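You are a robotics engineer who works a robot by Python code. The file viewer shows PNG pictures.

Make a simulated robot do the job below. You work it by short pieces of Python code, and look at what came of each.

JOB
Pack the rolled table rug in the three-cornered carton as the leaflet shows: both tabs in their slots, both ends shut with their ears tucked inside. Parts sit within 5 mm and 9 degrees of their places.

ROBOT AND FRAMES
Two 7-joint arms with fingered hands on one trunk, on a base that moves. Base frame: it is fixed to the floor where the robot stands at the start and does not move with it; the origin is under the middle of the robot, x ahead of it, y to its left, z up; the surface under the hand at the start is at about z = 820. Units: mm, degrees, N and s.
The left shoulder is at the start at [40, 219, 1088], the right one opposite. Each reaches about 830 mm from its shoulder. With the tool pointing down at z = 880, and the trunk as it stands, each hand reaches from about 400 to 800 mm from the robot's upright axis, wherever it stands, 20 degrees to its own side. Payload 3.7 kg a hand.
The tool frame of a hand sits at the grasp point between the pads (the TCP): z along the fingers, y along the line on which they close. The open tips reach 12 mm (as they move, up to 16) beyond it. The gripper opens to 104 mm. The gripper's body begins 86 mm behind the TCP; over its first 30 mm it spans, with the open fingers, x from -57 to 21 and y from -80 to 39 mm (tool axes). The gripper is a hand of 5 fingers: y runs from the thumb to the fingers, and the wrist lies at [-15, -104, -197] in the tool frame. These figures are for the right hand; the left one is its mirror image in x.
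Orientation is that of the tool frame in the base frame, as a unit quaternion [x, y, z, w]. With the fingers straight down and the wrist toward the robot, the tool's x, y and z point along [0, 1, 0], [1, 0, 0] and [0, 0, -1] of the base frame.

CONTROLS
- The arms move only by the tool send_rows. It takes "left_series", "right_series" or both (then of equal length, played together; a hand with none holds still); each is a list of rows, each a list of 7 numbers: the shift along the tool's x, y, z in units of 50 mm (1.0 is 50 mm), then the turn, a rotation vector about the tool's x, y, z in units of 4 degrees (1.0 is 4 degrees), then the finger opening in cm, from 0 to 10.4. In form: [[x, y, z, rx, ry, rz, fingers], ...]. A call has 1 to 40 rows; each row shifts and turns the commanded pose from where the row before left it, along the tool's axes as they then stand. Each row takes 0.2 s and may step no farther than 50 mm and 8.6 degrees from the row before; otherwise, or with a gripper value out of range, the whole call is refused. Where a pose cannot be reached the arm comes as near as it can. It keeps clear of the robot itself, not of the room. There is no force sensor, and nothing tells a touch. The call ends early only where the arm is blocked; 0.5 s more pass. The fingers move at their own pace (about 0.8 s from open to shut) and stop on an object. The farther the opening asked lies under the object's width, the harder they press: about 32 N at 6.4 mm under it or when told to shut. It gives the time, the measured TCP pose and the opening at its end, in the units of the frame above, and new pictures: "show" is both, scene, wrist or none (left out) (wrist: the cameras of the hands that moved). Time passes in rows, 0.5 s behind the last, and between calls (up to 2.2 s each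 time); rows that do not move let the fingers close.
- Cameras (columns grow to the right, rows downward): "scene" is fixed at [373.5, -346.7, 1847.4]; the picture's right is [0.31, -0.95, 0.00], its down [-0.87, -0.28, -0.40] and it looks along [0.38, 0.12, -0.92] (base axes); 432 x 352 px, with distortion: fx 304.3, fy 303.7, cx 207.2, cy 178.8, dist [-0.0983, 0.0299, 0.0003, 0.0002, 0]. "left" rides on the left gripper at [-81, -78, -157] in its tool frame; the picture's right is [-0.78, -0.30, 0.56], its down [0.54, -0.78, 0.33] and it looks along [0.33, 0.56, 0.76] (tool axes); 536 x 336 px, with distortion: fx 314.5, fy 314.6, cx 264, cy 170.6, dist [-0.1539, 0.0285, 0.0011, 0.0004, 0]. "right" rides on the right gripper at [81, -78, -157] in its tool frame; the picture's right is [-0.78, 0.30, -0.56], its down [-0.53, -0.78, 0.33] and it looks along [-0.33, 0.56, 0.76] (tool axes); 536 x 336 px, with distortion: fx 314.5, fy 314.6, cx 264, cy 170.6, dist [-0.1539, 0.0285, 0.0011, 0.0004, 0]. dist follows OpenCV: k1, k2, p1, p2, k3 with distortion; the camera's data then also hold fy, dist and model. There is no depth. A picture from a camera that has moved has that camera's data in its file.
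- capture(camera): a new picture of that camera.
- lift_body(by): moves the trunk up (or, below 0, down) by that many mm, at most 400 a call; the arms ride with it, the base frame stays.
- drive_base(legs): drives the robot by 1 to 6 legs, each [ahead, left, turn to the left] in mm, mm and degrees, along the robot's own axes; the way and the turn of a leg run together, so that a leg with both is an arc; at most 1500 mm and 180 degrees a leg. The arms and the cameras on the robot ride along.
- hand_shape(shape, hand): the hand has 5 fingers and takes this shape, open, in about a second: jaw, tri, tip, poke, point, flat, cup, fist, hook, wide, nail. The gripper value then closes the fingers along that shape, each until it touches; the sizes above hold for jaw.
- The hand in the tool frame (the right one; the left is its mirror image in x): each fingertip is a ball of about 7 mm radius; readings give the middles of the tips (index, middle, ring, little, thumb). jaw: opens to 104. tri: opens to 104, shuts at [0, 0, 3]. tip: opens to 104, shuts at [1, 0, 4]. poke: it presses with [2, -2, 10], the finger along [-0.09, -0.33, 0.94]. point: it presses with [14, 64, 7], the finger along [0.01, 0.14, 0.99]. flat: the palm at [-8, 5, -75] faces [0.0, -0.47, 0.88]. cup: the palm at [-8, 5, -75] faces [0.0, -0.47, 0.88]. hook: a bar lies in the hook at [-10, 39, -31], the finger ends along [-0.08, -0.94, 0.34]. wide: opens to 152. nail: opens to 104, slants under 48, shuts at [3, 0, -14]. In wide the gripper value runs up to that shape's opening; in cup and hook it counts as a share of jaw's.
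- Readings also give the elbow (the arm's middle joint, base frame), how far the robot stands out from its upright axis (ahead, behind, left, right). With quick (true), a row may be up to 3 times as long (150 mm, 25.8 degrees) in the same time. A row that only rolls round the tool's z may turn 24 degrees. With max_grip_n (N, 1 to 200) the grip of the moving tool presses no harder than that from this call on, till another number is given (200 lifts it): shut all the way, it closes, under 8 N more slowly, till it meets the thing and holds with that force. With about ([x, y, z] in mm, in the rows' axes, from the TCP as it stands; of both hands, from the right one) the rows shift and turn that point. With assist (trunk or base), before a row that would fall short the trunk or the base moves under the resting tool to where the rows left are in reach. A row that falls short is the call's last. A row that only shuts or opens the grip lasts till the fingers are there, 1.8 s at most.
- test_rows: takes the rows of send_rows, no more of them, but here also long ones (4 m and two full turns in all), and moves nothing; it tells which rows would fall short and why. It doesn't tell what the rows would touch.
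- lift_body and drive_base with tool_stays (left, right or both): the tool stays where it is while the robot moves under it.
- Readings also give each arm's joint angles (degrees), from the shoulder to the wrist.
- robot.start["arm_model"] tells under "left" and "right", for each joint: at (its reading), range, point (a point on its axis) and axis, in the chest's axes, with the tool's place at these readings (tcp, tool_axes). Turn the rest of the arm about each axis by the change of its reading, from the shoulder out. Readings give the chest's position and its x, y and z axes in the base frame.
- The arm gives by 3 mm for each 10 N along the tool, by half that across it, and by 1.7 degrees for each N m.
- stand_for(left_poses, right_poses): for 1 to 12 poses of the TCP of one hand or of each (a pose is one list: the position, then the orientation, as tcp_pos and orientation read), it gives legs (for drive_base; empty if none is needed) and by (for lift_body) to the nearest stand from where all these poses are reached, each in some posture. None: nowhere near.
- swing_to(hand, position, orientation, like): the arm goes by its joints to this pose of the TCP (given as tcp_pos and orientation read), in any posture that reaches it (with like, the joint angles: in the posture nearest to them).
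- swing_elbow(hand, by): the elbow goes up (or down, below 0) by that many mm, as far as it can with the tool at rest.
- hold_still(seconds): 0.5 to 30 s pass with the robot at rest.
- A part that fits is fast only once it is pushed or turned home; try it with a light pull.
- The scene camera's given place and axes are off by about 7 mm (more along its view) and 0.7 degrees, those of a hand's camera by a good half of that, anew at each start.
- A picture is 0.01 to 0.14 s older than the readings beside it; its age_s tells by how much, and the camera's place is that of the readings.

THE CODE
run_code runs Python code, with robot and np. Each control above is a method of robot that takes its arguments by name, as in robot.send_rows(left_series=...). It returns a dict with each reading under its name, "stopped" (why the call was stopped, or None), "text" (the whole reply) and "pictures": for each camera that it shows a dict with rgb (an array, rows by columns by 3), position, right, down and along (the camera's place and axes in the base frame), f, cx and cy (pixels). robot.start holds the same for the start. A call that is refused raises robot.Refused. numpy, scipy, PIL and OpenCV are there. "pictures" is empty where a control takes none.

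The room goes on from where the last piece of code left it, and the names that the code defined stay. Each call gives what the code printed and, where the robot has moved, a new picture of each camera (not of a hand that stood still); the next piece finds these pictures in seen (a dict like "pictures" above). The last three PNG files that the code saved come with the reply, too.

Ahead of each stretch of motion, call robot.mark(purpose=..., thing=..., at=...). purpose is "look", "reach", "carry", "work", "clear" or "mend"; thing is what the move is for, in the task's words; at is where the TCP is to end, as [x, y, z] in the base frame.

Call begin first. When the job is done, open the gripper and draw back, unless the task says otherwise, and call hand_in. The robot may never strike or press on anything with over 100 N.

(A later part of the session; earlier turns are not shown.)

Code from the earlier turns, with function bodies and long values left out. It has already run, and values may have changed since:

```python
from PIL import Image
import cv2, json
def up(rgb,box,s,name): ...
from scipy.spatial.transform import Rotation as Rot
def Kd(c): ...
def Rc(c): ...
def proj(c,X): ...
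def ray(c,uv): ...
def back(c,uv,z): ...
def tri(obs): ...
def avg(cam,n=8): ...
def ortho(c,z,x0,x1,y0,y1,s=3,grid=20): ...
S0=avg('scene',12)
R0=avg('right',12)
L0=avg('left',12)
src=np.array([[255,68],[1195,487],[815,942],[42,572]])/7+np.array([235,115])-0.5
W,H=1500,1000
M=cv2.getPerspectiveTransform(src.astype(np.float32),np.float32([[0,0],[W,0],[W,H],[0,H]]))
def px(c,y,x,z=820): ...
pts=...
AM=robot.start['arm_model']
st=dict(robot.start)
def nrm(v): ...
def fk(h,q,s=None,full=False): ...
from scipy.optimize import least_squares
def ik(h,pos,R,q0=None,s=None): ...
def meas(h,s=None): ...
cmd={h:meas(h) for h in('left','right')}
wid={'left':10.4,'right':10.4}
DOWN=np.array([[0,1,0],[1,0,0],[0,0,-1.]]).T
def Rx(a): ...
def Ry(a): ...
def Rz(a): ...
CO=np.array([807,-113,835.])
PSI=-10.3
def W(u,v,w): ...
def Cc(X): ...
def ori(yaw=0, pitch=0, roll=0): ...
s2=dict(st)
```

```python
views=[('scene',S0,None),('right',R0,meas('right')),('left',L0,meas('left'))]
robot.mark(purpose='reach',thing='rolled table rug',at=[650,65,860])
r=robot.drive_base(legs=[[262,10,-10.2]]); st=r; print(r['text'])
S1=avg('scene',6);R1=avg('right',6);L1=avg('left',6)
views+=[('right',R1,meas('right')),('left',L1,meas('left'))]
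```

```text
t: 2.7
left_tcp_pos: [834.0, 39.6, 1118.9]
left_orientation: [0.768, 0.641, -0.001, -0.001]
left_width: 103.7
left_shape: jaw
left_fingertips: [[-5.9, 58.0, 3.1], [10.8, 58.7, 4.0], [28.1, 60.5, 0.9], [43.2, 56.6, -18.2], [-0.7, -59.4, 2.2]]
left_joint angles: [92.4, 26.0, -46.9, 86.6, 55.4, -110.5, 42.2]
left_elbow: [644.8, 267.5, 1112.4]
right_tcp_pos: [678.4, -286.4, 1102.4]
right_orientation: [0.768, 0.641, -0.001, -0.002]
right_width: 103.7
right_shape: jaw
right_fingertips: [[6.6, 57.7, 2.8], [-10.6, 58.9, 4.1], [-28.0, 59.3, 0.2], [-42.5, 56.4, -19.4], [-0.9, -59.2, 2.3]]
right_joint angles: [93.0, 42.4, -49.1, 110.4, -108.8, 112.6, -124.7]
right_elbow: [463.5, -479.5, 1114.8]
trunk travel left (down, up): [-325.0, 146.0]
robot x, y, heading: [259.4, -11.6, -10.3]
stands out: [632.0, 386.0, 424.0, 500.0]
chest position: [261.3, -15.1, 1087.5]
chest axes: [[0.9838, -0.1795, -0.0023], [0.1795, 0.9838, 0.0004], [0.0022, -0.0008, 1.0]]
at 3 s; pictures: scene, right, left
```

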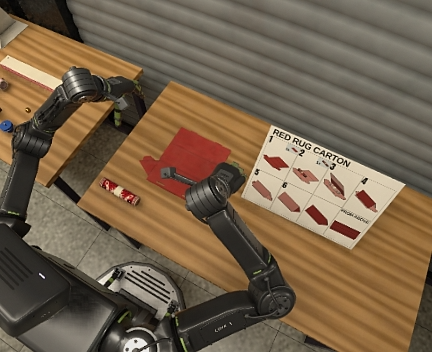

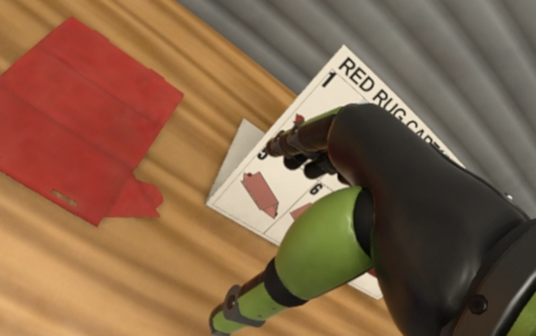

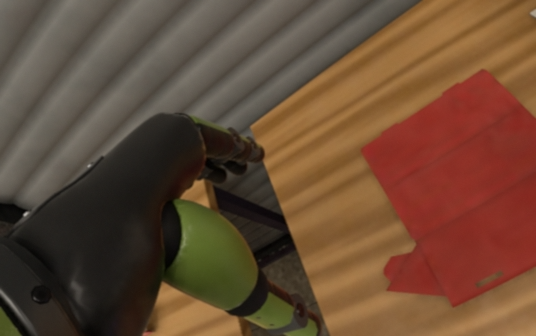

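```python
from scipy.ndimage import map_coordinates, gaussian_filter
G=dict(x=807,y=-113,z=825,psi=-10.3,t=3,B=93,Lb=109,Lw=109.5,A1=85,A2=81,tv=54.5,tw=15,tl=4,s0=-85,s1=-78,sw=17.5,f0=-78,f1=-5,fa=-41.5,H=65,e0u=-12,e0v=123,e1u=-4,e1v=148,e2u=-14,e2v=166,e3u=-34,e3v=162)
cal={k:np.zeros(6) for k in('scene','left','right')}
def fix(name,c,cl=None):
    d=(cl or cal)[name]; R=Rc(c); R2=Rot.from_rotvec(np.radians(d[3:])).as_matrix()@R
    o=dict(c); o['position']=c['position']+d[:3]@R; o['right'],o['down'],o['along']=R2; return o
def flat_edges(g):
    E=[]; F=g['A1']+g['A2']
    def add(a,b,inside): E.append((np.array(a,float),np.array(b,float),np.array(inside,float)))
    add((-g['B'],-g['Lb']),(-g['B'],g['Lb']),(0,0))
    add((F,-g['tv']+g['tw']),(F,g['tv']-g['tw']),(0,0))
    for s in(1,-1):
        add((0,s*g['Lw']),(F,s*g['Lw']),(0,0))
        add((F,s*(g['tv']+g['tw'])),(F,s*g['Lw']),(0,0))
        add((F+g['tl'],s*(g['tv']-g['tw'])),(F+g['tl'],s*(g['tv']+g['tw'])),(0,0))
        add((-g['B'],s*g['Lb']),(g['f0'],s*g['Lb']),(0,0))
        ap=(g['fa'],s*(g['Lb']+g['H'])); c=(g['fa'],s*(g['Lb']+20))
        add((g['f0'],s*g['Lb']),ap,c)
        e=[(g['e%du'%i],s*g['e%dv'%i]) for i in range(4)]
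        for i in range(3): add(e[i],e[i+1],(-25,s*143))
        add((g['f1'],s*g['Lb']),e[0],c)
        add((g['s0'],s*(g['tv']-g['sw'])),(g['s0'],s*(g['tv']+g['sw'])),(-200,0))
        add((g['s1'],s*(g['tv']-g['sw'])),(g['s1'],s*(g['tv']+g['sw'])),(0,0))
    return E
def gW(g,p):
    p=np.atleast_2d(p); return p@Rz(g['psi']).T+[g['x'],g['y'],g['z']]
NS=None
def samples(g,cpos):
    global NS
    E=flat_edges(g); 
    if NS is None: NS=[max(2,int(np.linalg.norm(b-a)/6)) for a,b,i in E]
    out=[];N=[]
    cl=(cpos-[g['x'],g['y'],g['z']])@Rz(g['psi'])
    for (a,b,ins),n in zip(E,NS):
        d=nrm(b-a); nn=np.array([d[1],-d[0]]); 
        if nn@(ins-a)>0: nn=-nn
        L=np.linalg.norm(b-a); m=min(4/L,0.35)
        p=a+np.linspace(m,1-m,n)[:,None]*(b-a)
        w=np.where((cl[:2]-p)@nn>0,0,g['t'])
        out.append(np.c_[p,w]); N.append(np.tile(np.r_[nn,0],(n,1)))
    out=np.vstack(out);N=np.vstack(N); return gW(g,out),gW(g,out+N)
def redmap(c):
    if 'red' not in c:
        a=c['rgb'].astype(float); c['red']=a[...,1]/(a[...,0]+1); c['val']=a[...,0]
    return c['red']
def findedge(c,uv,n,rng=4):
    rm=redmap(c); ts=np.arange(-rng-1.5,rng+1.51,0.25); res=np.full(len(uv),np.nan); Hh,Ww=rm.shape
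    for i,(p,d) in enumerate(zip(uv,n)):
        if not(4<p[0]<Ww-5 and 4<p[1]<Hh-5): continue
        q=p+ts[:,None]*d; g=map_coordinates(c['rgb'][...,1].astype(float),[q[:,1],q[:,0]],order=1); r_=map_coordinates(c['val'],[q[:,1],q[:,0]],order=1)
        f=g-0.72*r_   # ~0 on wood, negative on carton
        ra=g/(r_+1); dv=ra[8:]-ra[:-8]; k=np.argmax(dv); 
        if dv[k]<0.13 or k<1 or k>len(dv)-2: continue
        lo=max(0,k+4-8); hi=min(len(ts)-1,k+4+8)
        if ra[lo:k+4].min()>0.47 or ra[k+4:hi+1].max()>0.82 or r_[hi]<70: continue
        dd=np.clip(dv[max(0,k-4):k+5]-dv[k]*0.5,0,None); res[i]=(dd*ts[4:-4][max(0,k-4):k+5]).sum()/dd.sum()
    return res
def fitflat(views,keys,rngs,calk=('scene','left','right')):
    global G,cal
    for v in views: redmap(v[1])
    G0=dict(G)
    for rng in rngs:
        obs=[]
        for name,c,_ in views:
            cf=fix(name,c); X,Y=samples(G,cf['position']); uv=proj(cf,X); 
            tang=proj(cf,X+np.cross([0,0,1],Y-X))-uv; n=np.c_[tang[:,1],-tang[:,0]]; n/=np.linalg.norm(n,axis=1,keepdims=True); n*=np.sign(((proj(cf,Y)-uv)*n).sum(1))[:,None]
            e=findedge(c,uv,n,rng); ok=~np.isnan(e); obs.append((name,c,ok,(uv+n*e[:,None])[ok],n[ok]))
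        def unpack(x):
            g=dict(G); g.update(zip(keys,x[:len(keys)])); cl=dict(cal); cl.update({k:x[len(keys)+6*i:len(keys)+6*i+6] for i,k in enumerate(calk)}); return g,cl
        def f(x):
            g,cl=unpack(x); R=[]
            for name,c,ok,q,n in obs:
                cf=fix(name,c,cl); X,_=samples(g,cf['position']); R.append(((proj(cf,X[ok])-q)*n).sum(1)/0.5)
            for k in calk: R.append(cl[k]/(np.r_[5,5,9,.5,.5,.5] if k=='scene' else np.r_[2.5,2.5,3.5,.3,.3,.3]))
            R.append([(g[k]-G0[k])/(3 if k[0] in 'eft' else 30) for k in keys])
            return np.concatenate(R)
        r=least_squares(f,np.r_[[G[k] for k in keys],np.concatenate([cal[k] for k in calk]+[[]])],loss='soft_l1',diff_step=None)
        G,cal=unpack(r.x); print(rng,[o[2].sum() for o in obs],np.median(abs(r.fun))*0.5)
    sd=np.sqrt(np.diag(np.linalg.inv(r.jac.T@r.jac)))
    print({k:(round(G[k],1),round(s,1)) for k,s in zip(keys,sd)}); print({k:v.round(2) for k,v in cal.items()})
fitflat(views,['x','y','z','psi','B','A1','Lb','Lw','H'],[8,6,4])
fitflat(views,[k for k in G if k not in('A1','tw','sw','tv')],[3,2,2])
```

```text
8 [np.int64(189), np.int64(184), np.int64(104), np.int64(102), np.int64(94)] 0.2269659230829441
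6 [np.int64(195), np.int64(182), np.int64(104), np.int64(143), np.int64(131)] 0.20177837659294895
4 [np.int64(195), np.int64(185), np.int64(110), np.int64(144), np.int64(131)] 0.1941547138400538
{'x': (np.float64(801.5), np.float64(3.2)), 'y': (np.float64(-139.5), np.float64(2.3)), 'z': (np.float64(823.6), np.float64(4.1)), 'psi': (np.float64(-10.1), np.float64(0.1)), 'B': (np.float64(92.8), np.float64(0.1)), 'A1': (np.float64(83.6), np.float64(0.4)), 'Lb': (np.float64(107.3), np.float64(0.3)), 'Lw': (np.float64(110.6), np.float64(0.2)), 'H': (np.float64(63.2), np.float64(0.6))}
{'scene': array([ 9.53,  3.17,  9.45,  0.01, -0.5 ,  0.63]), 'left': array([21.78, -2.15, -8.8 ,  0.38,  0.18,  0.38]), 'right': array([ 6.7 , 17.95, -0.21,  0.43, -0.8 ,  0.  ])}
3 [np.int64(186), np.int64(186), np.int64(110), np.int64(144), np.int64(131)] 0.1668730778281096
2 [np.int64(192), np.int64(185), np.int64(109), np.int64(144), np.int64(131)] 0.17580884654257206
2 [np.int64(192), np.int64(184), np.int64(110), np.int64(144), np.int64(131)] 0.17540725809414592
{'x': (np.float64(816.4), np.float64(2.7)), 'y': (np.float64(-121.6), np.float64(2.4)), 'z': (np.float64(820.5), np.float64(2.8)), 'psi': (np.float64(-10.2), np.float64(0.1)), 't': (np.float64(1.0), np.float64(0.5)), 'B': (np.float64(95.1), np.float64(1.6)), 'Lb': (np.float64(109.5), np.float64(0.4)), 'Lw': (np.float64(112.8), np.float64(0.2)), 'A2': (np.float64(84.2), np.float64(1.6)), 'tl': (np.float64(3.6), np.float64(0.3)), 's0': (np.float64(-86.7), np.float64(1.6)), 's1': (np.float64(-80.4), np.float64(1.6)), 'f0': (np.float64(-79.8), np.float64(1.6)), 'f1': (np.float64(-3.5), np.float64(1.7)), 'fa': (np.float64(-41.6), np.float64(3.0)), 'H': (np.float64(66.4), np.float64(5.8)), 'e0u': (np.float64(-10.6), np.float64(1.7)), 'e0v':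 (np.float64(122.2), np.float64(1.0)), 'e1u': (np.float64(-2.7), np.float64(1.6)), 'e1v': (np.float64(149.5), np.float64(0.9)), 'e2u': (np.float64(-15.8), np.float64(1.7)), 'e2v': (np.float64(170.1), np.float64(0.6)), 'e3u': (np.float64(-34.5), np.float64(3.0)), 'e3v': (np.float64(165.7), np.float64(1.0))}
{'scene': array([ 1.41, -1.61,  3.49, -0.52, -0.35,  0.56]), 'left': array([ 0.37, -1.63, -0.19,  0.53,  0.29,  0.1 ]), 'right': array([-2.01,  0.16, -4.59,  0.57, -0.67, -0.02])}
at 3 s; pictures: none, as the robot has not moved
```

```python
import inspect
def softl1(r): return np.sign(r)*np.sqrt(2*(np.sqrt(1+r*r)-1))
def fitflat(views,keys,rngs,calk=('scene','left','right'),zprior=None):
    global G,cal
    for v in views: redmap(v[1])
    G0=dict(G)
    for rng in rngs:
        obs=[]
        for name,c,_ in views:
            cf=fix(name,c); X,Y=samples(G,cf['position']); uv=proj(cf,X); 
            tang=proj(cf,X+np.cross([0,0,1],Y-X))-uv; n=np.c_[tang[:,1],-tang[:,0]]; n/=np.linalg.norm(n,axis=1,keepdims=True); n*=np.sign(((proj(cf,Y)-uv)*n).sum(1))[:,None]
            e=findedge(c,uv,n,rng); pc=(X-cf['position'])@Rc(cf).T; ok=~np.isnan(e)&(pc[:,2]>0.6*np.linalg.norm(pc,axis=1)); obs.append((name,c,ok,(uv+n*e[:,None])[ok],n[ok]))
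        nk=len(keys); nc=6*len(calk)
        def unpack(x):
            g=dict(G); g.update(zip(keys,x[:nk])); cl=dict(cal); cl.update({k:x[nk+6*i:nk+6*i+6] for i,k in enumerate(calk)}); return g,cl
        def f(x):
            g,cl=unpack(x); R=[]
            for j,(name,c,ok,q,n) in enumerate(obs):
                d=x[nk+nc+6*j:nk+nc+6*j+6]; bias=x[-3:][['scene','left','right'].index(name)]
                cf=fix(name,c,{name:cl[name]+d}); X,_=samples(g,cf['position']); R.append(softl1((((proj(cf,X[ok])-q)*n).sum(1)+bias)/0.4)*0.6)
                R.append(d/np.r_[.4,.4,.4,.08,.08,.08]*(10 if name=='scene' else 1))
            for k in calk: R.append(cl[k]/(np.r_[5,5,9,.5,.5,.5] if k=='scene' else np.r_[2.5,2.5,3.5,.35,.35,.35]))
            R.append([(g[k]-G0[k])/(3 if k[0] in 'efts' else 30) for k in keys]); R.append(x[-3:]/0.2)
            if zprior: R.append([(g['z']-zprior[0])/zprior[1]])
            return np.concatenate(R)
        r=least_squares(f,np.r_[[G[k] for k in keys],np.concatenate([cal[k] for k in calk]+[[]]),np.zeros(6*len(obs)+3)],x_scale='jac',max_nfev=15)
        G,cal=unpack(r.x); print(rng,[int(o[2].sum()) for o in obs],round(r.cost,1),r.x[-3:].round(2))
    sd=np.sqrt(np.diag(np.linalg.inv(r.jac.T@r.jac)))
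    print({k:(round(float(G[k]),1),round(float(s),1)) for k,s in zip(keys,sd)}); print({k:v.round(2) for k,v in cal.items()})
KEYS=[k for k in G if k not in('A1','tw','sw','tv','f1')]
fitflat(views,KEYS,[2,2])
CO=np.array([G['x'],G['y'],G['z']]); PSI=G['psi']
def orthoC(c,w,u0,u1,v0,v1,s=4,grid=10):
    us=np.arange(u1,u0,-1/s); vs=np.arange(v1,v0,-1/s); U,V=np.meshgrid(us,vs,indexing='ij')
    uv=proj(c,np.c_[U.ravel(),V.ravel(),np.full(U.size,w)]@Rz(PSI).T+CO).reshape(*U.shape,2).astype(np.float32)
    im=cv2.remap(c['rgb'],uv[...,0],uv[...,1],cv2.INTER_CUBIC)
    if grid:
        for x in np.arange(np.ceil(u0/grid)*grid,u1,grid):
            r=int((u1-x)*s); cv2.putText(im,str(int(x)),(2,r+4),0,0.4,(255,255,255),1)
            for y in np.arange(np.ceil(v0/grid)*grid,v1,grid): cv2.circle(im,(int((v1-y)*s),r),1,(0,255,255),-1)
        for y in np.arange(np.ceil(v0/grid)*grid,v1,grid): cv2.putText(im,str(int(y)),(int((v1-y)*s)-12,12),0,0.35,(255,255,255),1)
    return im
Image.fromarray(np.vstack([orthoC(fix(n,c),18,-230,-150,50,270,5) for n,c,_ in views[:3]])).save('a.png')
Image.fromarray(orthoC(fix('right',R1),2,-110,190,-190,130,4)).save('b.png')
up(R1['rgb'],(190,30,400,260),5,'c.png')
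```

```text
2 [192, 185, 110, 144, 131] 29.4 [-0.04 -0.08 -0.  ]
2 [192, 184, 111, 143, 131] 30.4 [-0.04 -0.08 -0.  ]
{'x': (817.7, 2.5), 'y': (-122.0, 2.1), 'z': (819.8, 2.6), 'psi': (-10.4, 0.2), 't': (0.8, 0.7), 'B': (95.3, 0.9), 'Lb': (109.9, 0.5), 'Lw': (113.0, 0.4), 'A2': (84.4, 1.1), 'tl': (3.7, 0.3), 's0': (-86.7, 0.8), 's1': (-80.6, 0.9), 'f0': (-79.8, 0.9), 'fa': (-41.6, 3.0), 'H': (66.2, 5.4), 'e0u': (-10.5, 1.0), 'e0v': (122.3, 1.2), 'e1u': (-2.7, 0.9), 'e1v': (149.8, 1.1), 'e2u': (-15.9, 1.1), 'e2v': (170.3, 0.8), 'e3u': (-34.6, 2.9), 'e3v': (166.0, 1.1)}
{'scene': array([ 1.77, -2.46,  4.11, -0.5 , -0.36,  0.41]), 'left': array([-0.92,  0.02,  1.33,  0.25,  0.14,  0.13]), 'right': array([ 0.37,  1.65, -1.07,  0.39, -0.36, -0.14])}
at 3 s; pictures: a.png, b.png, c.png
```

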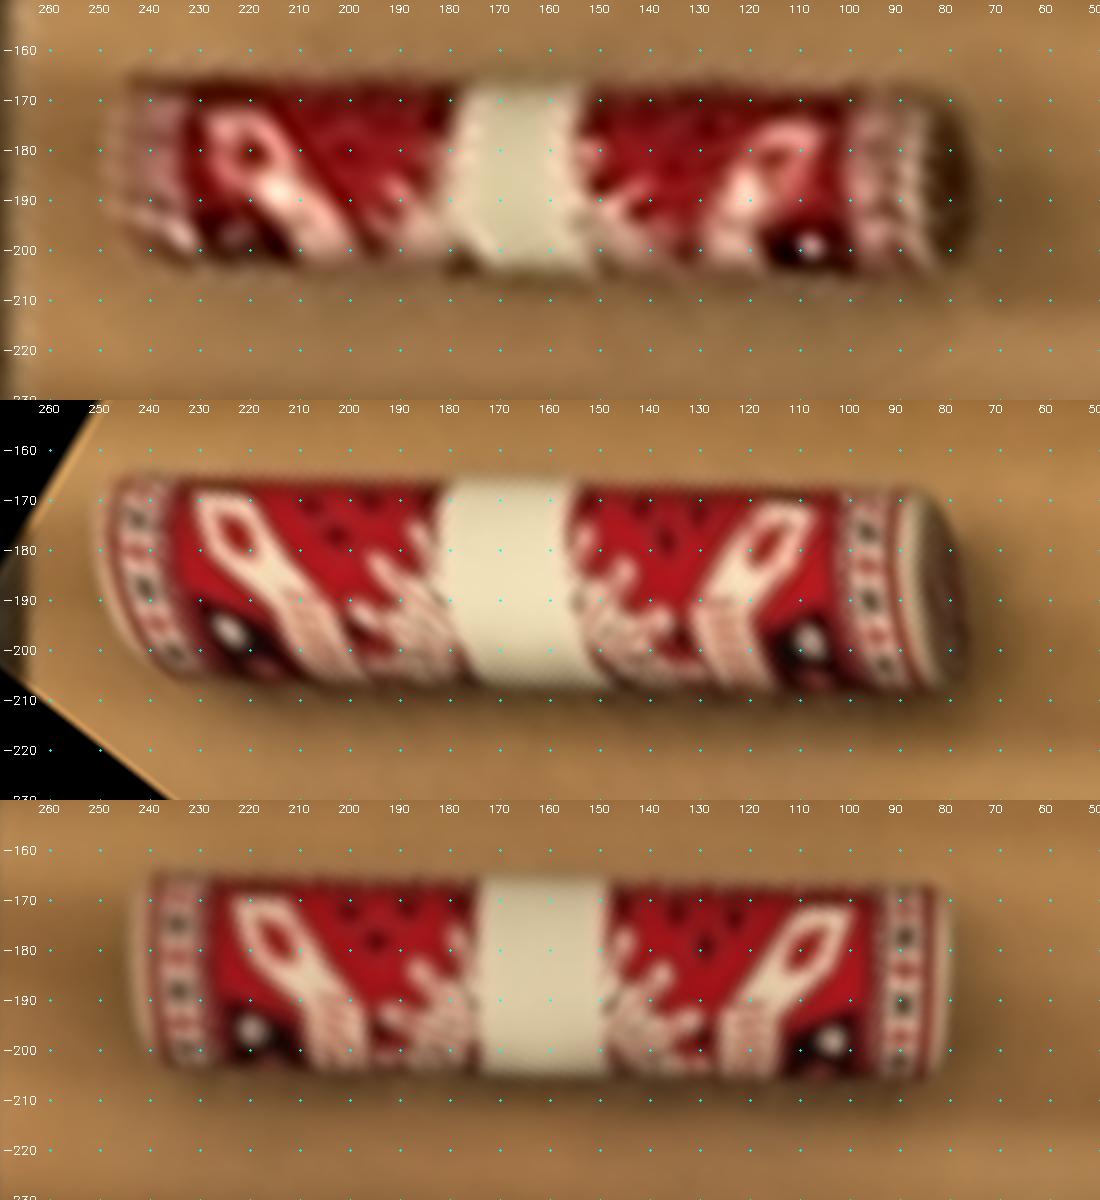

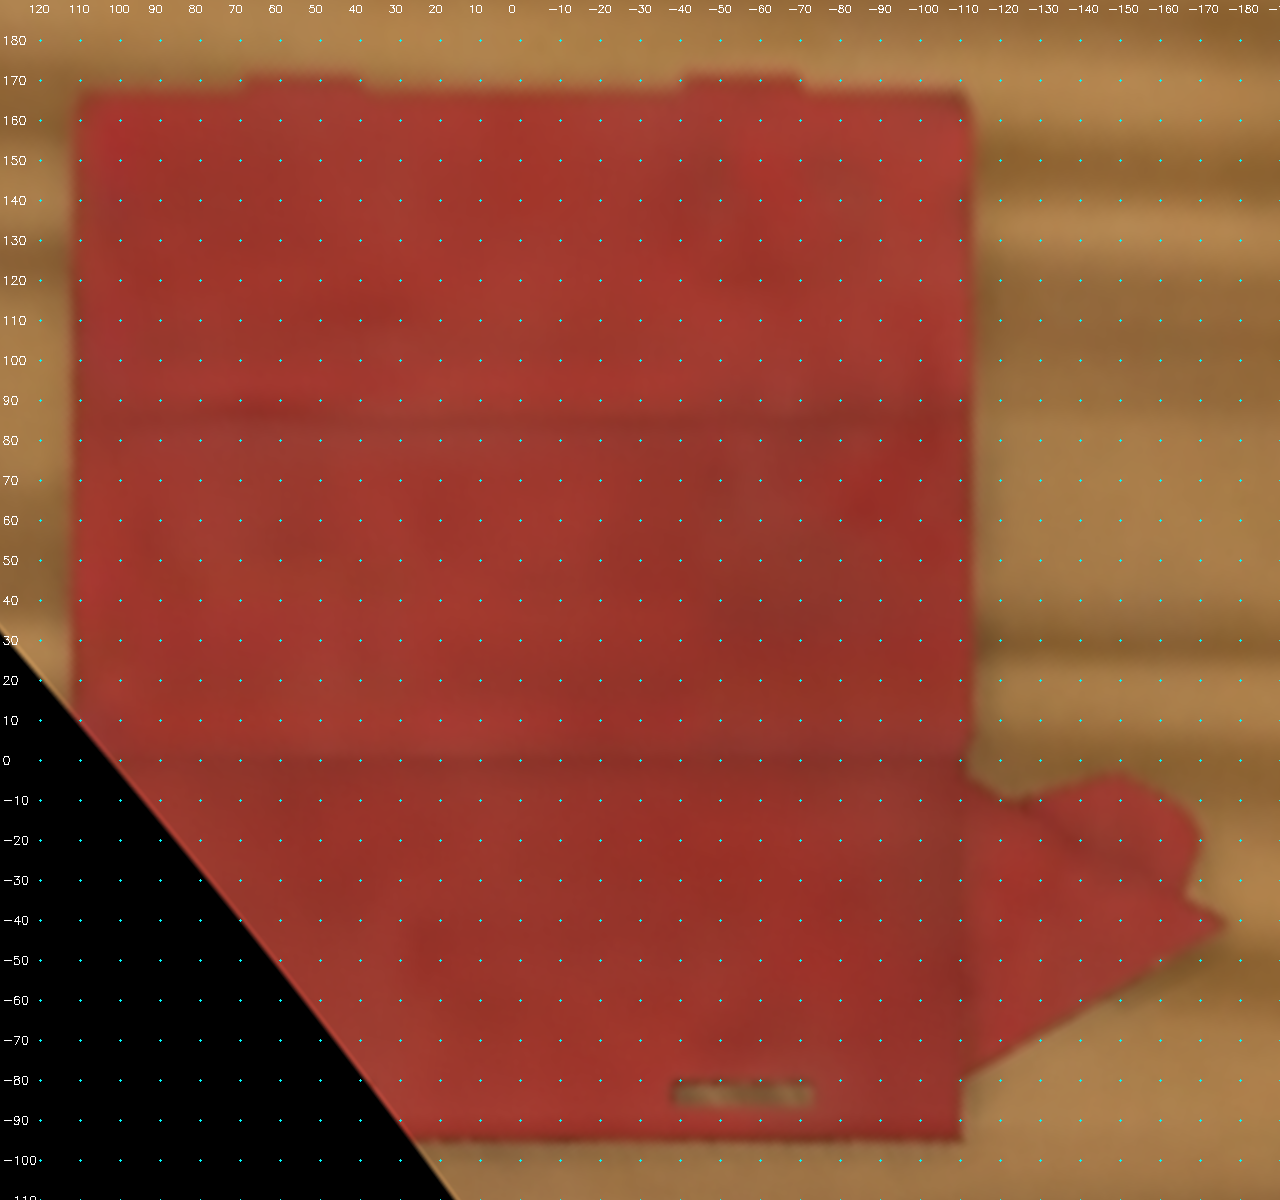

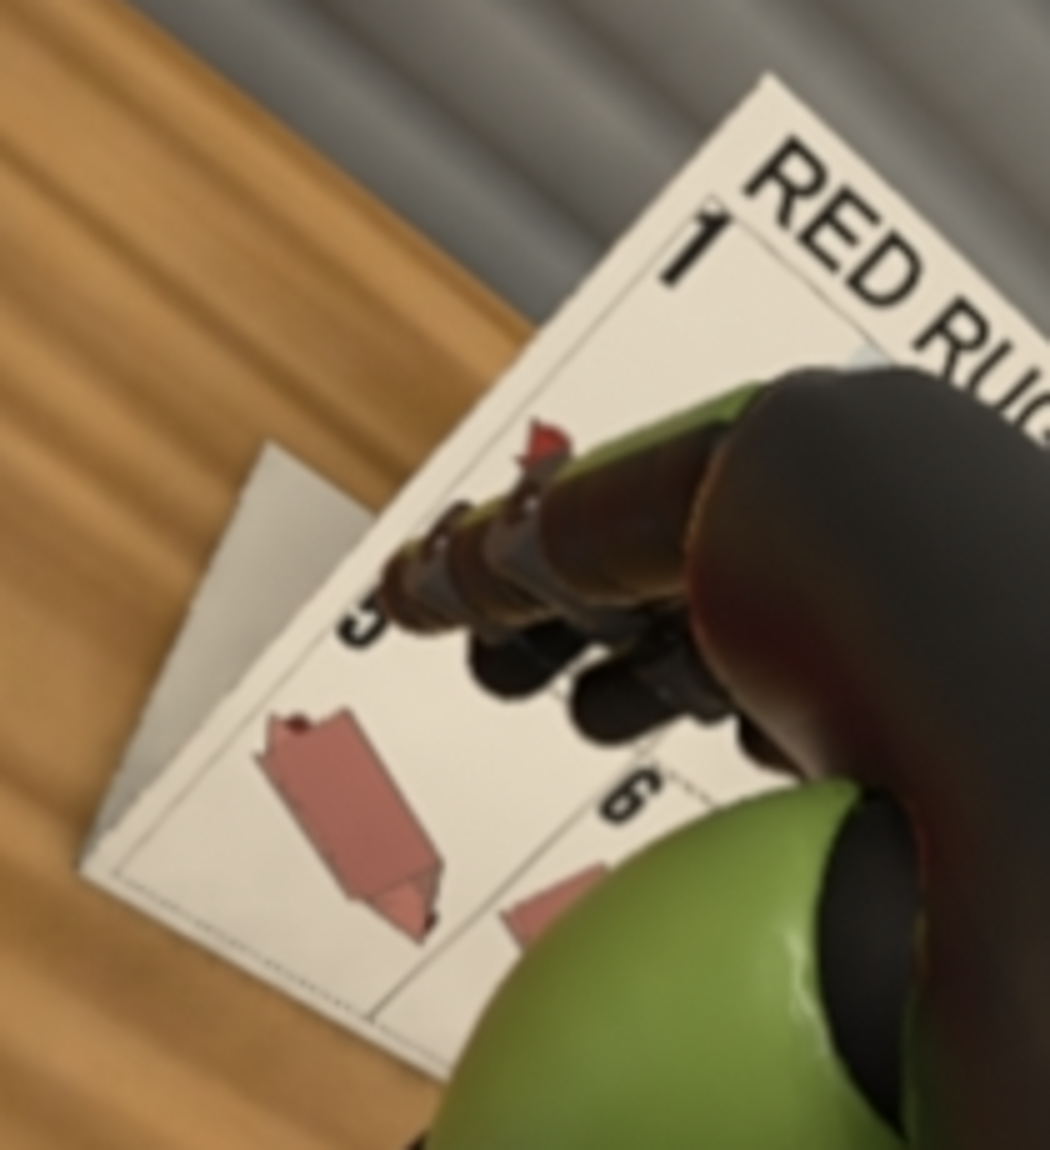

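```python
from scipy.spatial.transform import Slerp
from scipy.interpolate import CubicSpline, PchipInterpolator
def sync(*hs):
    for h in hs or('left','right'): cmd[h]=meas(h)
def dense(h,wps):
    # wps: (pos,R,width); smooth curve through them
    P=[cmd[h][0]]+[np.array(w[0],float) for w in wps]; Rs=[cmd[h][1]]+[w[1] for w in wps]; Ws=[wid[h]]
    for w in wps: Ws.append(w[2] if len(w)>2 and w[2] is not None else Ws[-1])
    s=[0]
    for i in range(1,len(P)): s.append(s[-1]+max(np.linalg.norm(P[i]-P[i-1]),np.degrees(Rot.from_matrix(Rs[i]@Rs[i-1].T).magnitude())*5.5,abs(Ws[i]-Ws[i-1])*10,0.5))
    s=np.array(s); pc=PchipInterpolator(s,Cc(np.array(P))); sl=Slerp(s,Rot.from_matrix(Rs))
    return s[-1],lambda t:(W(*pc(t)),sl(min(max(t,0),s[-1])).as_matrix(),float(np.interp(t,s,Ws)))
def torows(h,poses):
    p,R=cmd[h]; rows=[]
    for p2,R2,w in poses:
        rows.append([*(R.T@(p2-p)/50),*(np.degrees(Rot.from_matrix(R.T@R2).as_rotvec())/4),w]); p,R=p2,R2
    return [[float(x) for x in r] for r in rows]
def ease(n,e):
    v=np.ones(n)
    if e and n>=5: v[0]=v[-1]=0.45; v[-2]=0.8; v[1]=0.8
    return np.cumsum(v)/v.sum()
def plan(step=40,e=True,n=None,**hw):
    D={h:dense(h,w) for h,w in hw.items()}
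    n=n or max(int(np.ceil(D[h][0]/step))+(2 if e and D[h][0]/step>2.5 else 0) for h in D)
    return {h:[D[h][1](t*D[h][0]) for t in ease(n,e)] for h in D}
def rep(hs=('left','right')):
    for h in hs:
        p,R=meas(h); print(h,'C',Cc(p).round(1),'err',(Cc(p)-Cc(cmd[h][0])).round(1),'rot',(np.degrees(Rot.from_matrix(R@cmd[h][1].T).as_rotvec())@Rz(PSI)).round(1),'w',st[h+'_width'],'q',np.round(st[h+'_joint angles']))
def test(pl):
    r=robot.test_rows(**{h+'_series':torows(h,p) for h,p in pl.items()}); print(r['text'])
def run(pl,**kw):
    global st
    r=robot.send_rows(**{h+'_series':torows(h,p) for h,p in pl.items()},**kw); st=r
    for h,p in pl.items(): cmd[h]=(p[-1][0],p[-1][1]); wid[h]=p[-1][2]
    print('t',r['t'],'stopped',r['stopped']); 
    if r['stopped'] or 'short' in r['text']: print(r['text'])
    rep(pl.keys()); return r
def shape(h,s):
    global st
    st=robot.hand_shape(shape=s,hand=h); wid[h]=10.4; print(st[h+'_width'],st[h+'_fingertips'])
sync()
pl=plan(left=[(W(-170,165,150),ori(-0.8),8.0),(W(-185.5,161.5,75),ori(-0.8),6.6)])
test(pl)
robot.mark(purpose='reach',thing='rolled table rug',at=W(-185.5,161.5,21).tolist())
run(pl); L2=avg('left',4); views.append(('left',L2,meas('left')))
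Image.fromarray(orthoC(fix('left',L2),18,-230,-150,50,270,5)).save('a.png')
```

```text
every row is in reach
left fingertips at the last pose, as now bent (base frame): [[718.0, 53.0, 893.0], [722.0, 70.0, 892.0], [727.0, 86.0, 896.0], [727.0, 102.0, 915.0], [605.0, 82.0, 894.0]]
t 5.1 stopped None
left C [-186.6  162.5   76.4] err [-1.1  1.   1.4] rot [-0.1  0.1 -0.1] w 67.6 q [ 78.  53. -75. 141.  53. -95.  82.]
at 5 s; pictures: scene, left, a.png
```

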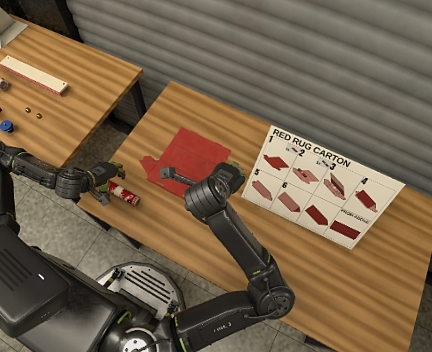

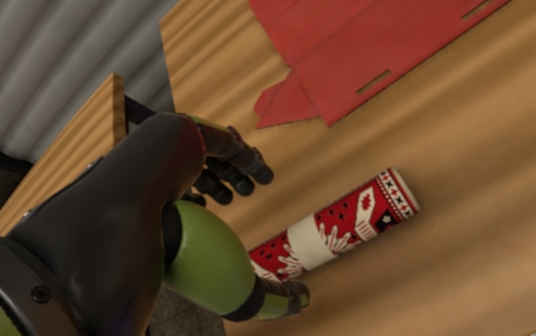

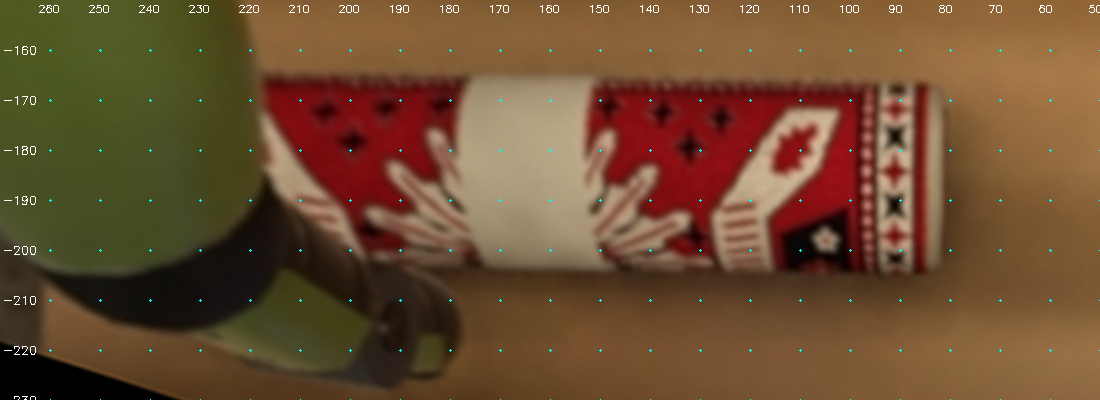

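```python
fitflat(views,KEYS,[2])
oldW=W(-184.8,161.8,21)
CO=np.array([G['x'],G['y'],G['z']]); PSI=G['psi']
print(Cc(oldW))
pl=plan(step=20,left=[(oldW,ori(-0.6),6.0)])
pl['left']+=[(oldW,ori(-0.6),2.5)]
test(pl)
run(pl,max_grip_n=12); print(st['left_fingertips'])
```

```text
2 [192, 184, 111, 143, 131, 98] 37.1 [-0.07 -0.14 -0.13]
{'x': (818.4, 2.3), 'y': (-122.5, 2.0), 'z': (819.8, 2.4), 'psi': (-10.4, 0.2), 't': (1.7, 0.5), 'B': (95.3, 0.8), 'Lb': (109.9, 0.4), 'Lw': (113.1, 0.4), 'A2': (84.5, 0.9), 'tl': (3.7, 0.3), 's0': (-86.5, 0.8), 's1': (-80.7, 0.8), 'f0': (-79.8, 0.9), 'fa': (-41.6, 3.0), 'H': (66.1, 5.3), 'e0u': (-10.6, 1.0), 'e0v': (122.1, 1.1), 'e1u': (-2.7, 0.9), 'e1v': (149.7, 1.0), 'e2u': (-16.1, 1.0), 'e2v': (170.2, 0.7), 'e3u': (-34.6, 2.9), 'e3v': (165.9, 1.0)}
{'scene': array([ 1.9 , -2.5 ,  3.76, -0.53, -0.39,  0.4 ]), 'left': array([-0.56,  0.42,  0.89,  0.1 ,  0.21,  0.17]), 'right': array([ 0.81,  1.48, -0.64,  0.34, -0.39, -0.17])}
[-185.65089672  162.17452138   20.95358861]
every row is in reach
left fingertips at the last pose, as now bent (base frame): [[701.0, 57.0, 838.0], [705.0, 74.0, 838.0], [709.0, 89.0, 842.0], [711.0, 104.0, 854.0], [623.0, 79.0, 839.0]]
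t 8.7 stopped None
left C [-187.1  163.    22.3] err [-1.4  0.8  1.3] rot [-0.1  0.2 -0.3] w 31.0 q [ 70.  53. -80. 140.  41. -91.  82.]
[[-5.1, 22.1, 4.3], [11.0, 22.2, 3.1], [27.8, 21.1, -0.1], [43.3, 18.0, -11.6], [0.6, -23.7, 3.7]]
at 9 s; pictures: scene, left
```

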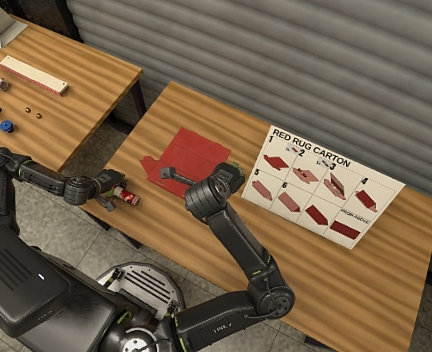

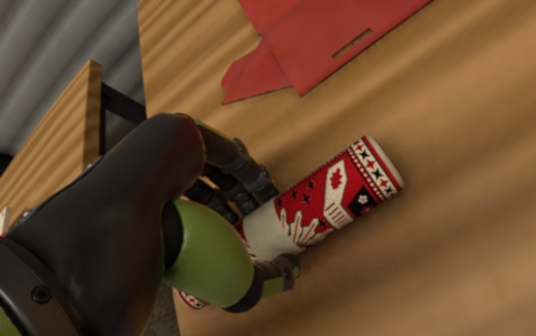

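```python
L3=avg('left',4); views.append(('left',L3,meas('left')))
a=orthoC(fix('left',L3),17,-230,-150,50,270,5)
sync('left')
robot.mark(purpose='carry',thing='rolled table rug',at=W(-42,0,24).tolist())
pl=plan(step=35,left=[(W(-175,150,55),ori(-0.5),2.5),(W(-80,40,62),ori(0),2.5),(W(-42,1,40),ori(0),2.5)])
run(pl); L4=avg('left',4); views.append(('left',L4,meas('left')))
Image.fromarray(a).save('a.png')
Image.fromarray(orthoC(fix('left',L4),Cc(meas('left')[0])[2]-5.3,-90,10,-120,100,5)).save('b.png')
```

```text
t 11.1 stopped None
left C [-41.    1.3  39.7] err [ 1.   0.3 -0.3] rot [0.2 0.1 0.1] w 31.0 q [ 78.  16. -80.  96.  43. -89.  76.]
at 11 s; pictures: scene, left, a.png, b.png
```

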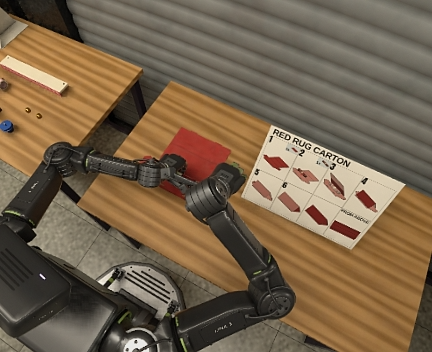

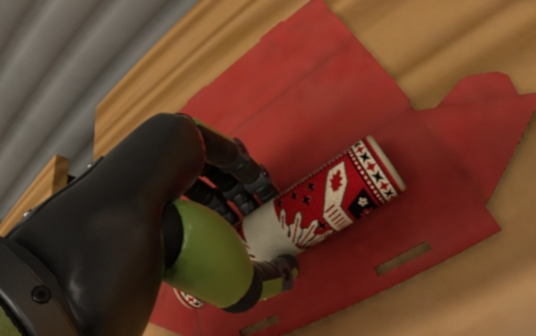

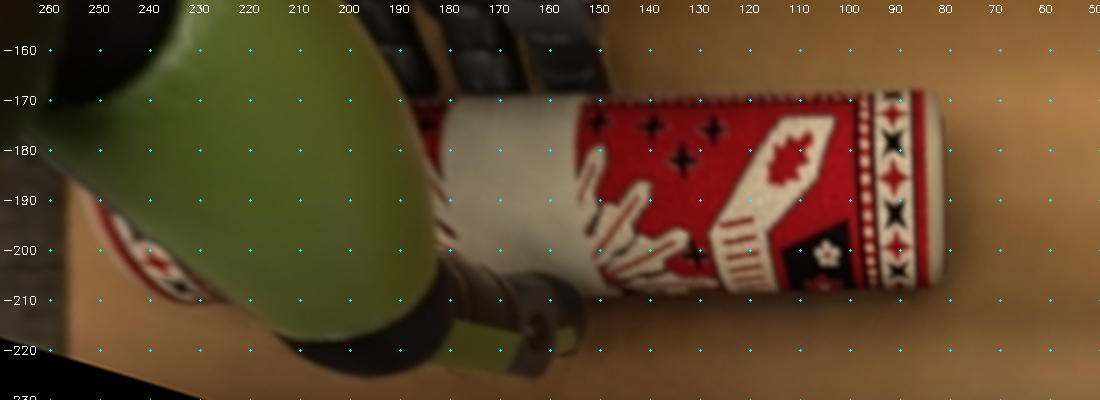

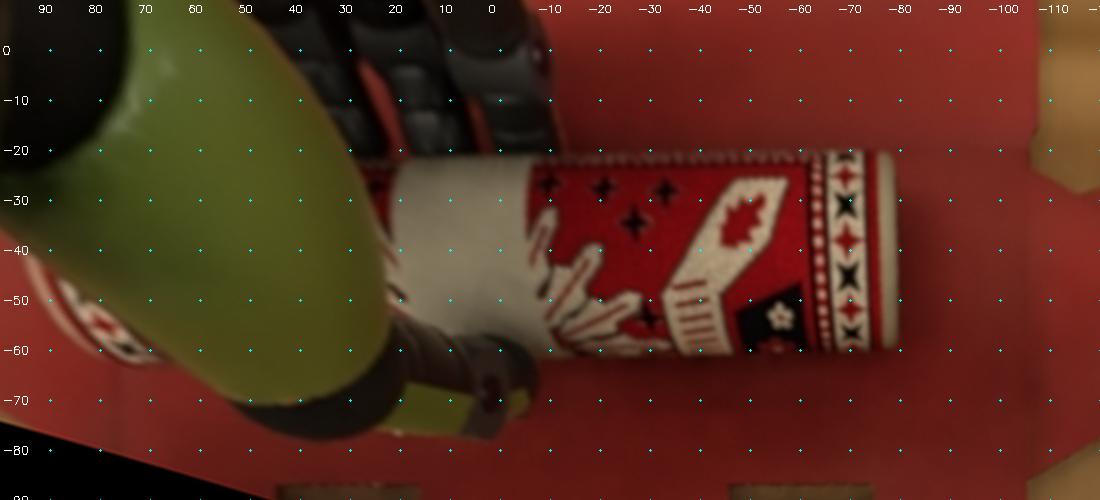

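```python
fitflat(views,KEYS,[2])
CO=np.array([G['x'],G['y'],G['z']]); PSI=G['psi']
print(Cc(meas('left')[0]))
sync()
run(plan(step=8,left=[(W(-42.3,0.5,23),ori(-1),2.5)]))
robot.mark(purpose='reach',thing='far edge of the carton',at=W(152,-60,12).tolist())
shape('right','nail')
pl=plan(step=40,right=[(W(40,-110,190),ori(0,0),7),(W(150,-70,60),ori(0,-2),3.6)])
test(pl)
```

```text
2 [193, 184, 111, 143, 131, 99, 32, 113] 48.4 [-0.08 -0.13 -0.16]
{'x': (819.5, 2.1), 'y': (-121.8, 1.9), 'z': (818.2, 2.3), 'psi': (-10.3, 0.1), 't': (1.8, 0.4), 'B': (95.3, 0.7), 'Lb': (110.4, 0.3), 'Lw': (113.4, 0.3), 'A2': (85.4, 0.7), 'tl': (3.7, 0.3), 's0': (-86.5, 0.6), 's1': (-80.8, 0.7), 'f0': (-79.9, 0.7), 'fa': (-41.7, 3.0), 'H': (66.0, 5.3), 'e0u': (-10.4, 0.8), 'e0v': (122.7, 0.9), 'e1u': (-2.4, 0.7), 'e1v': (150.1, 0.7), 'e2u': (-15.8, 0.8), 'e2v': (171.0, 0.5), 'e3u': (-34.7, 2.9), 'e3v': (166.3, 0.8)}
{'scene': array([ 1.95, -2.64,  2.21, -0.56, -0.39,  0.44]), 'left': array([-1.49,  0.67,  1.1 ,  0.12,  0.24,  0.17]), 'right': array([ 0.28,  1.38, -0.27,  0.29, -0.39, -0.16])}
[-41.94175347   0.46525569  41.30881718]
t 12.1 stopped None
left C [-42.4  -0.   25.3] err [-0.1 -0.5  2.3] rot [ 0.  -0.3  0.1] w 31.6 q [ 77.  17. -82.  96.  41. -86.  77.]
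97.7 [[0.4, 58.1, 2.1], [-8.7, -2.8, -41.9], [-24.8, -6.7, -51.8], [-35.6, -8.8, -55.3], [-0.9, -59.2, 2.3]]
every row is in reach
right fingertips at the last pose, as now bent (base frame): [[1009.0, -228.0, 875.0], [949.0, -226.0, 926.0], [942.0, -241.0, 933.0], [939.0, -251.0, 938.0], [893.0, -206.0, 879.0]]
at 14 s; pictures: scene, right, left
```

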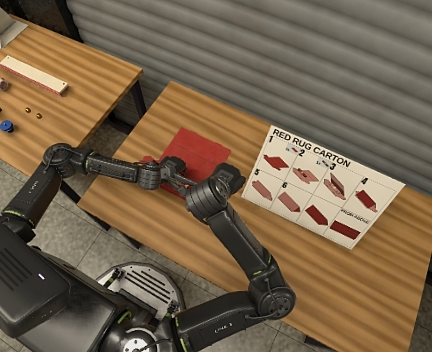

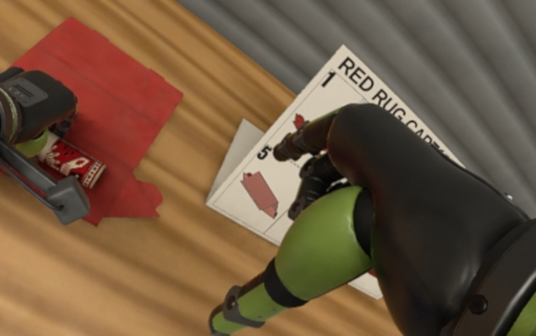

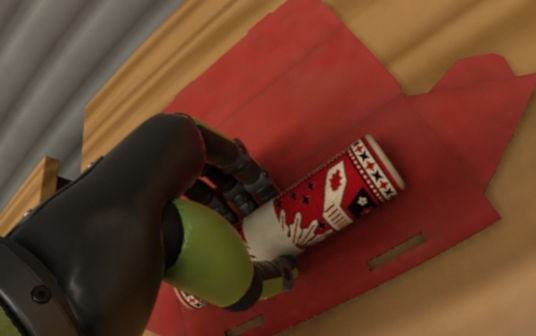

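```python
sync('right')
pl=plan(step=40,right=[(W(40,-110,190),ori(0,0),7),(W(150,-70,50),ori(0,-2),3.6)])
run(pl); print(st['right_fingertips'])
R2=avg('right',6); views.append(('right',R2,meas('right')))
up(R2['rgb'],(170,120,370,320),5,'a.png')
```

```text
t 19.4 stopped None
right C [149.6 -69.3  49.1] err [-0.4  0.7 -0.9] rot [-0.2 -0.2  0.2] w 35.7 q [  84.    3.  -75.   35. -125.   63. -146.]
[[2.6, 25.2, -14.0], [-9.4, -4.4, -46.6], [-24.9, -7.7, -55.7], [-37.3, -7.8, -62.0], [1.9, -25.9, -15.5]]
at 19 s; pictures: scene, right, a.png
```

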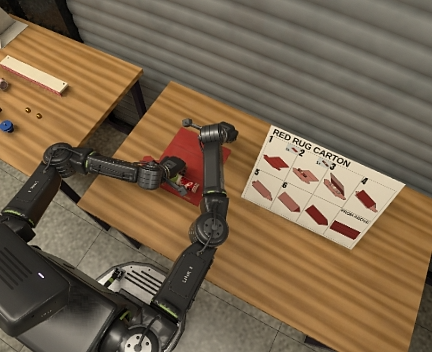

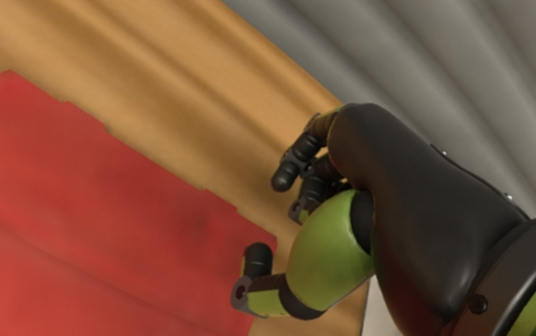

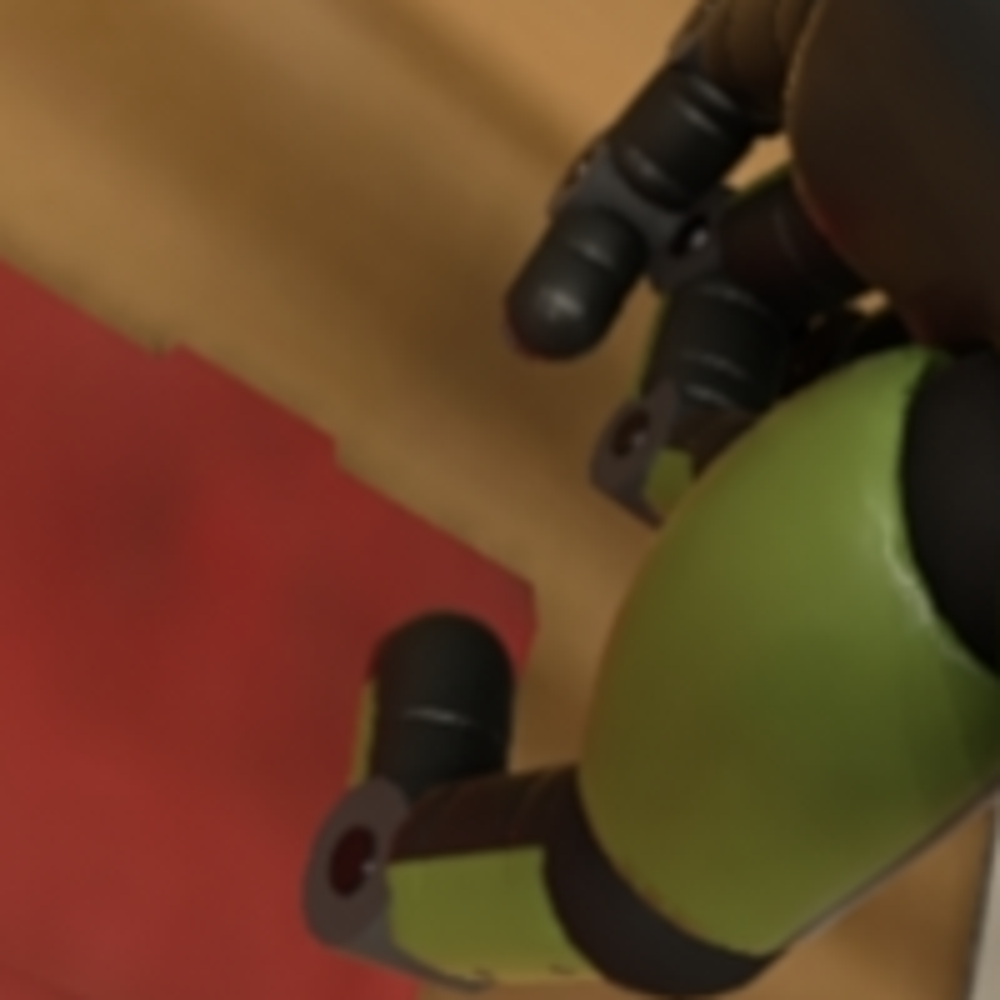

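```python
fitflat(views,KEYS,[3,2])
CO=np.array([G['x'],G['y'],G['z']]); PSI=G['psi']
def tips(h,s=None):
    s=s or st; p,R=meas(h,s); return p+np.array(s[h+'_fingertips'])@R.T
def draw_tips(c,h,im,box,s):
    for T in tips(h)[[0,4]]:
        uv=proj(c,T)[0]; d=np.linalg.norm(T-c['position']); q=(uv+0.5-box[:2])*s
        cv2.circle(im,(int(q[0]),int(q[1])),int(7/d*c['f']*s),(0,255,255),1)
def crop(c,box,s,gam=0.7):
    im=cv2.resize(c['rgb'][box[1]:box[3],box[0]:box[2]],None,fx=s,fy=s,interpolation=cv2.INTER_CUBIC); return (255*(im/255.)**gam).astype(np.uint8)
cf=fix('right',R2); box=np.array((200,130,340,320)); im=crop(cf,box,6,0.6); draw_tips(cf,'right',im,box,6); Image.fromarray(im).save('a.png')
p,R=meas('right')
def intool(c,uv,x):
    r=ray(c,uv)[0]@R; o=(c['position']-p)@R; return o+r*(x-o[0])/r[0]
print('thumb joint',intool(cf,[239.5,292],10),'index joint',intool(cf,[285,156],10))
print('tips in C',Cc(tips('right')).round(1))
Image.fromarray(orthoC(cf,2,130,200,-130,90,5)).save('b.png')
```

```text
3 [184, 185, 110, 144, 131, 101, 65, 116, 40] 53.2 [-0.06 -0.16 -0.21]
2 [192, 184, 110, 143, 131, 100, 66, 115, 39] 55.0 [-0.09 -0.17 -0.19]
{'x': (819.8, 1.9), 'y': (-121.7, 1.7), 'z': (817.8, 2.2), 'psi': (-10.3, 0.1), 't': (2.0, 0.3), 'B': (95.3, 0.6), 'Lb': (110.4, 0.3), 'Lw': (113.5, 0.2), 'A2': (85.6, 0.7), 'tl': (3.7, 0.2), 's0': (-86.5, 0.6), 's1': (-80.8, 0.6), 'f0': (-79.8, 0.7), 'fa': (-41.7, 3.0), 'H': (65.8, 5.2), 'e0u': (-10.4, 0.8), 'e0v': (122.9, 0.8), 'e1u': (-2.4, 0.7), 'e1v': (150.1, 0.7), 'e2u': (-15.7, 0.7), 'e2v': (171.1, 0.5), 'e3u': (-34.7, 2.9), 'e3v': (166.4, 0.8)}
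{'scene': array([ 1.96, -2.58,  1.59, -0.57, -0.4 ,  0.44]), 'left': array([-1.77,  0.55,  1.26,  0.11,  0.23,  0.18]), 'right': array([ 0.1 ,  1.51, -0.23,  0.27, -0.41, -0.19])}
thumb joint [ 10.         -47.6328293  -20.46257969] index joint [ 10.          37.47791813 -20.47512567]
tips in C [[ 175.   -66.6   62.7]
 [ 146.5  -78.6   96.3]
 [ 143.5  -94.   105.5]
 [ 143.7 -106.4  111.9]
 [ 124.   -67.5   65.8]]
at 19 s; pictures: a.png, b.png
```

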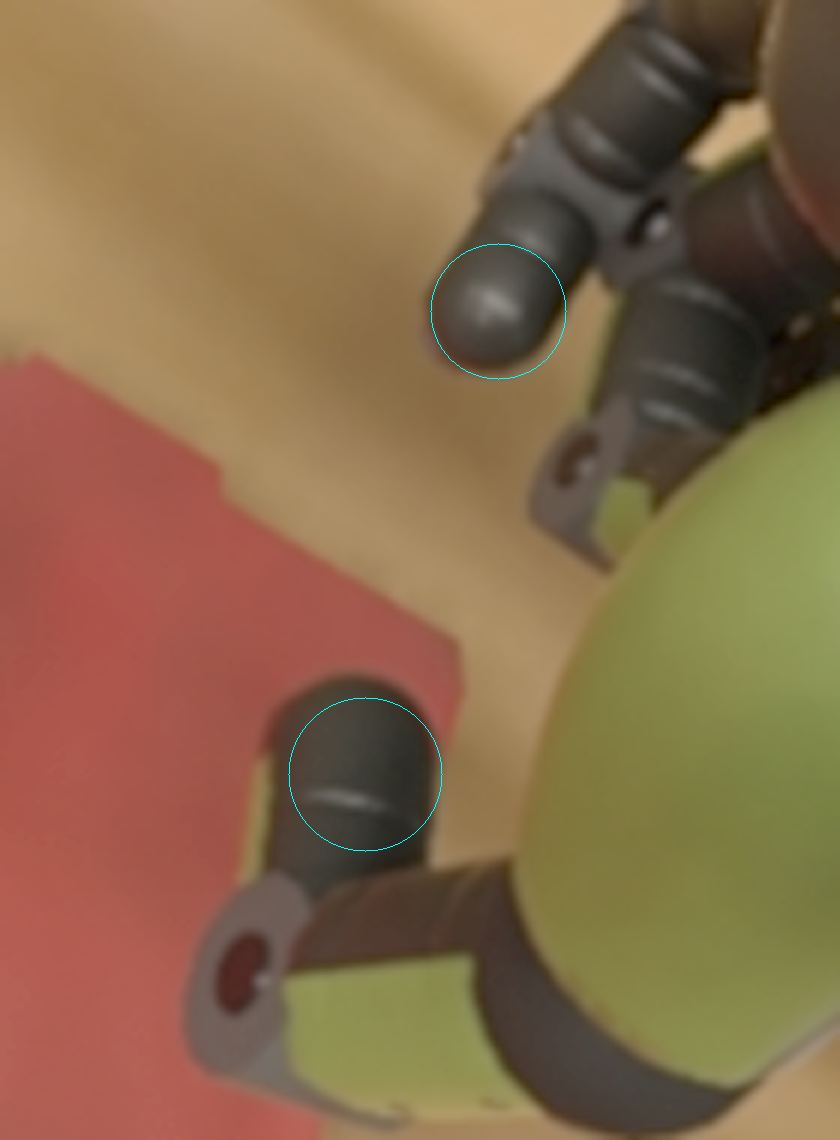

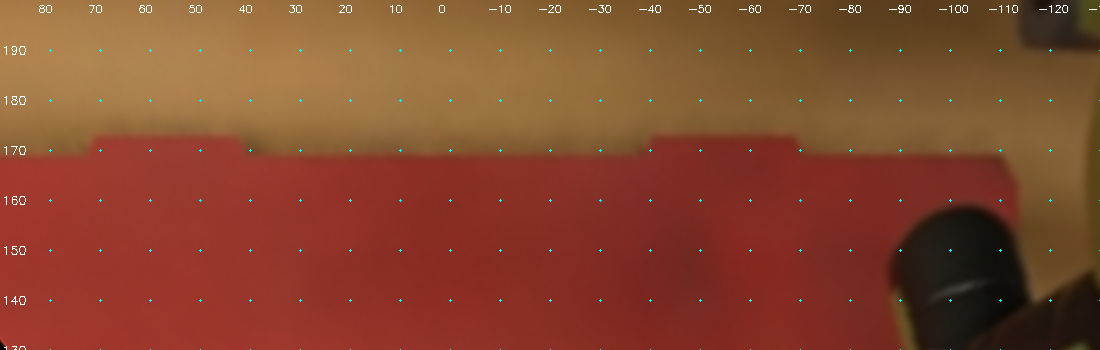

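```python
sync('right')
O=ori(0,-2.5)
pl=plan(step=18,right=[(W(157,-84,15),O,3.6),(W(157,-86,-3),O,3.6)])
pl['right']+=[(W(157,-86,-5),O,3.6),(W(157,-86,-7),O,3.6)]
test(pl)
def snap(h,box=(200,130,340,320),s=5,n=4,name='a.png',gam=0.6):
    c=fix(h,avg(h,n)); box=np.array(box); im=crop(c,box,s,gam); Image.fromarray(im).save(name); return c
run(pl); print(st['right_fingertips'],Cc(tips('right'))[[0,4]].round(1))
c=snap('right')
```

```text
every row is in reach
right fingertips at the last pose, as now bent (base frame): [[982.0, -238.0, 825.0], [953.0, -244.0, 859.0], [948.0, -259.0, 868.0], [945.0, -271.0, 874.0], [932.0, -228.0, 828.0]]
t 21.2 stopped None
right C [155.9 -85.   -3.1] err [-1.1  1.   3.9] rot [ 0.3  0.1 -0.1] w 35.8 q [  80.    1.  -75.   25. -123.   56. -151.]
[[2.6, 25.2, -14.0], [-9.4, -4.4, -46.6], [-24.9, -7.7, -55.7], [-37.3, -7.8, -62.0], [0.6, -26.6, -14.4]] [[181.7 -82.5   9.8]
 [130.  -84.5  12.5]]
at 21 s; pictures: scene, right, a.png
```

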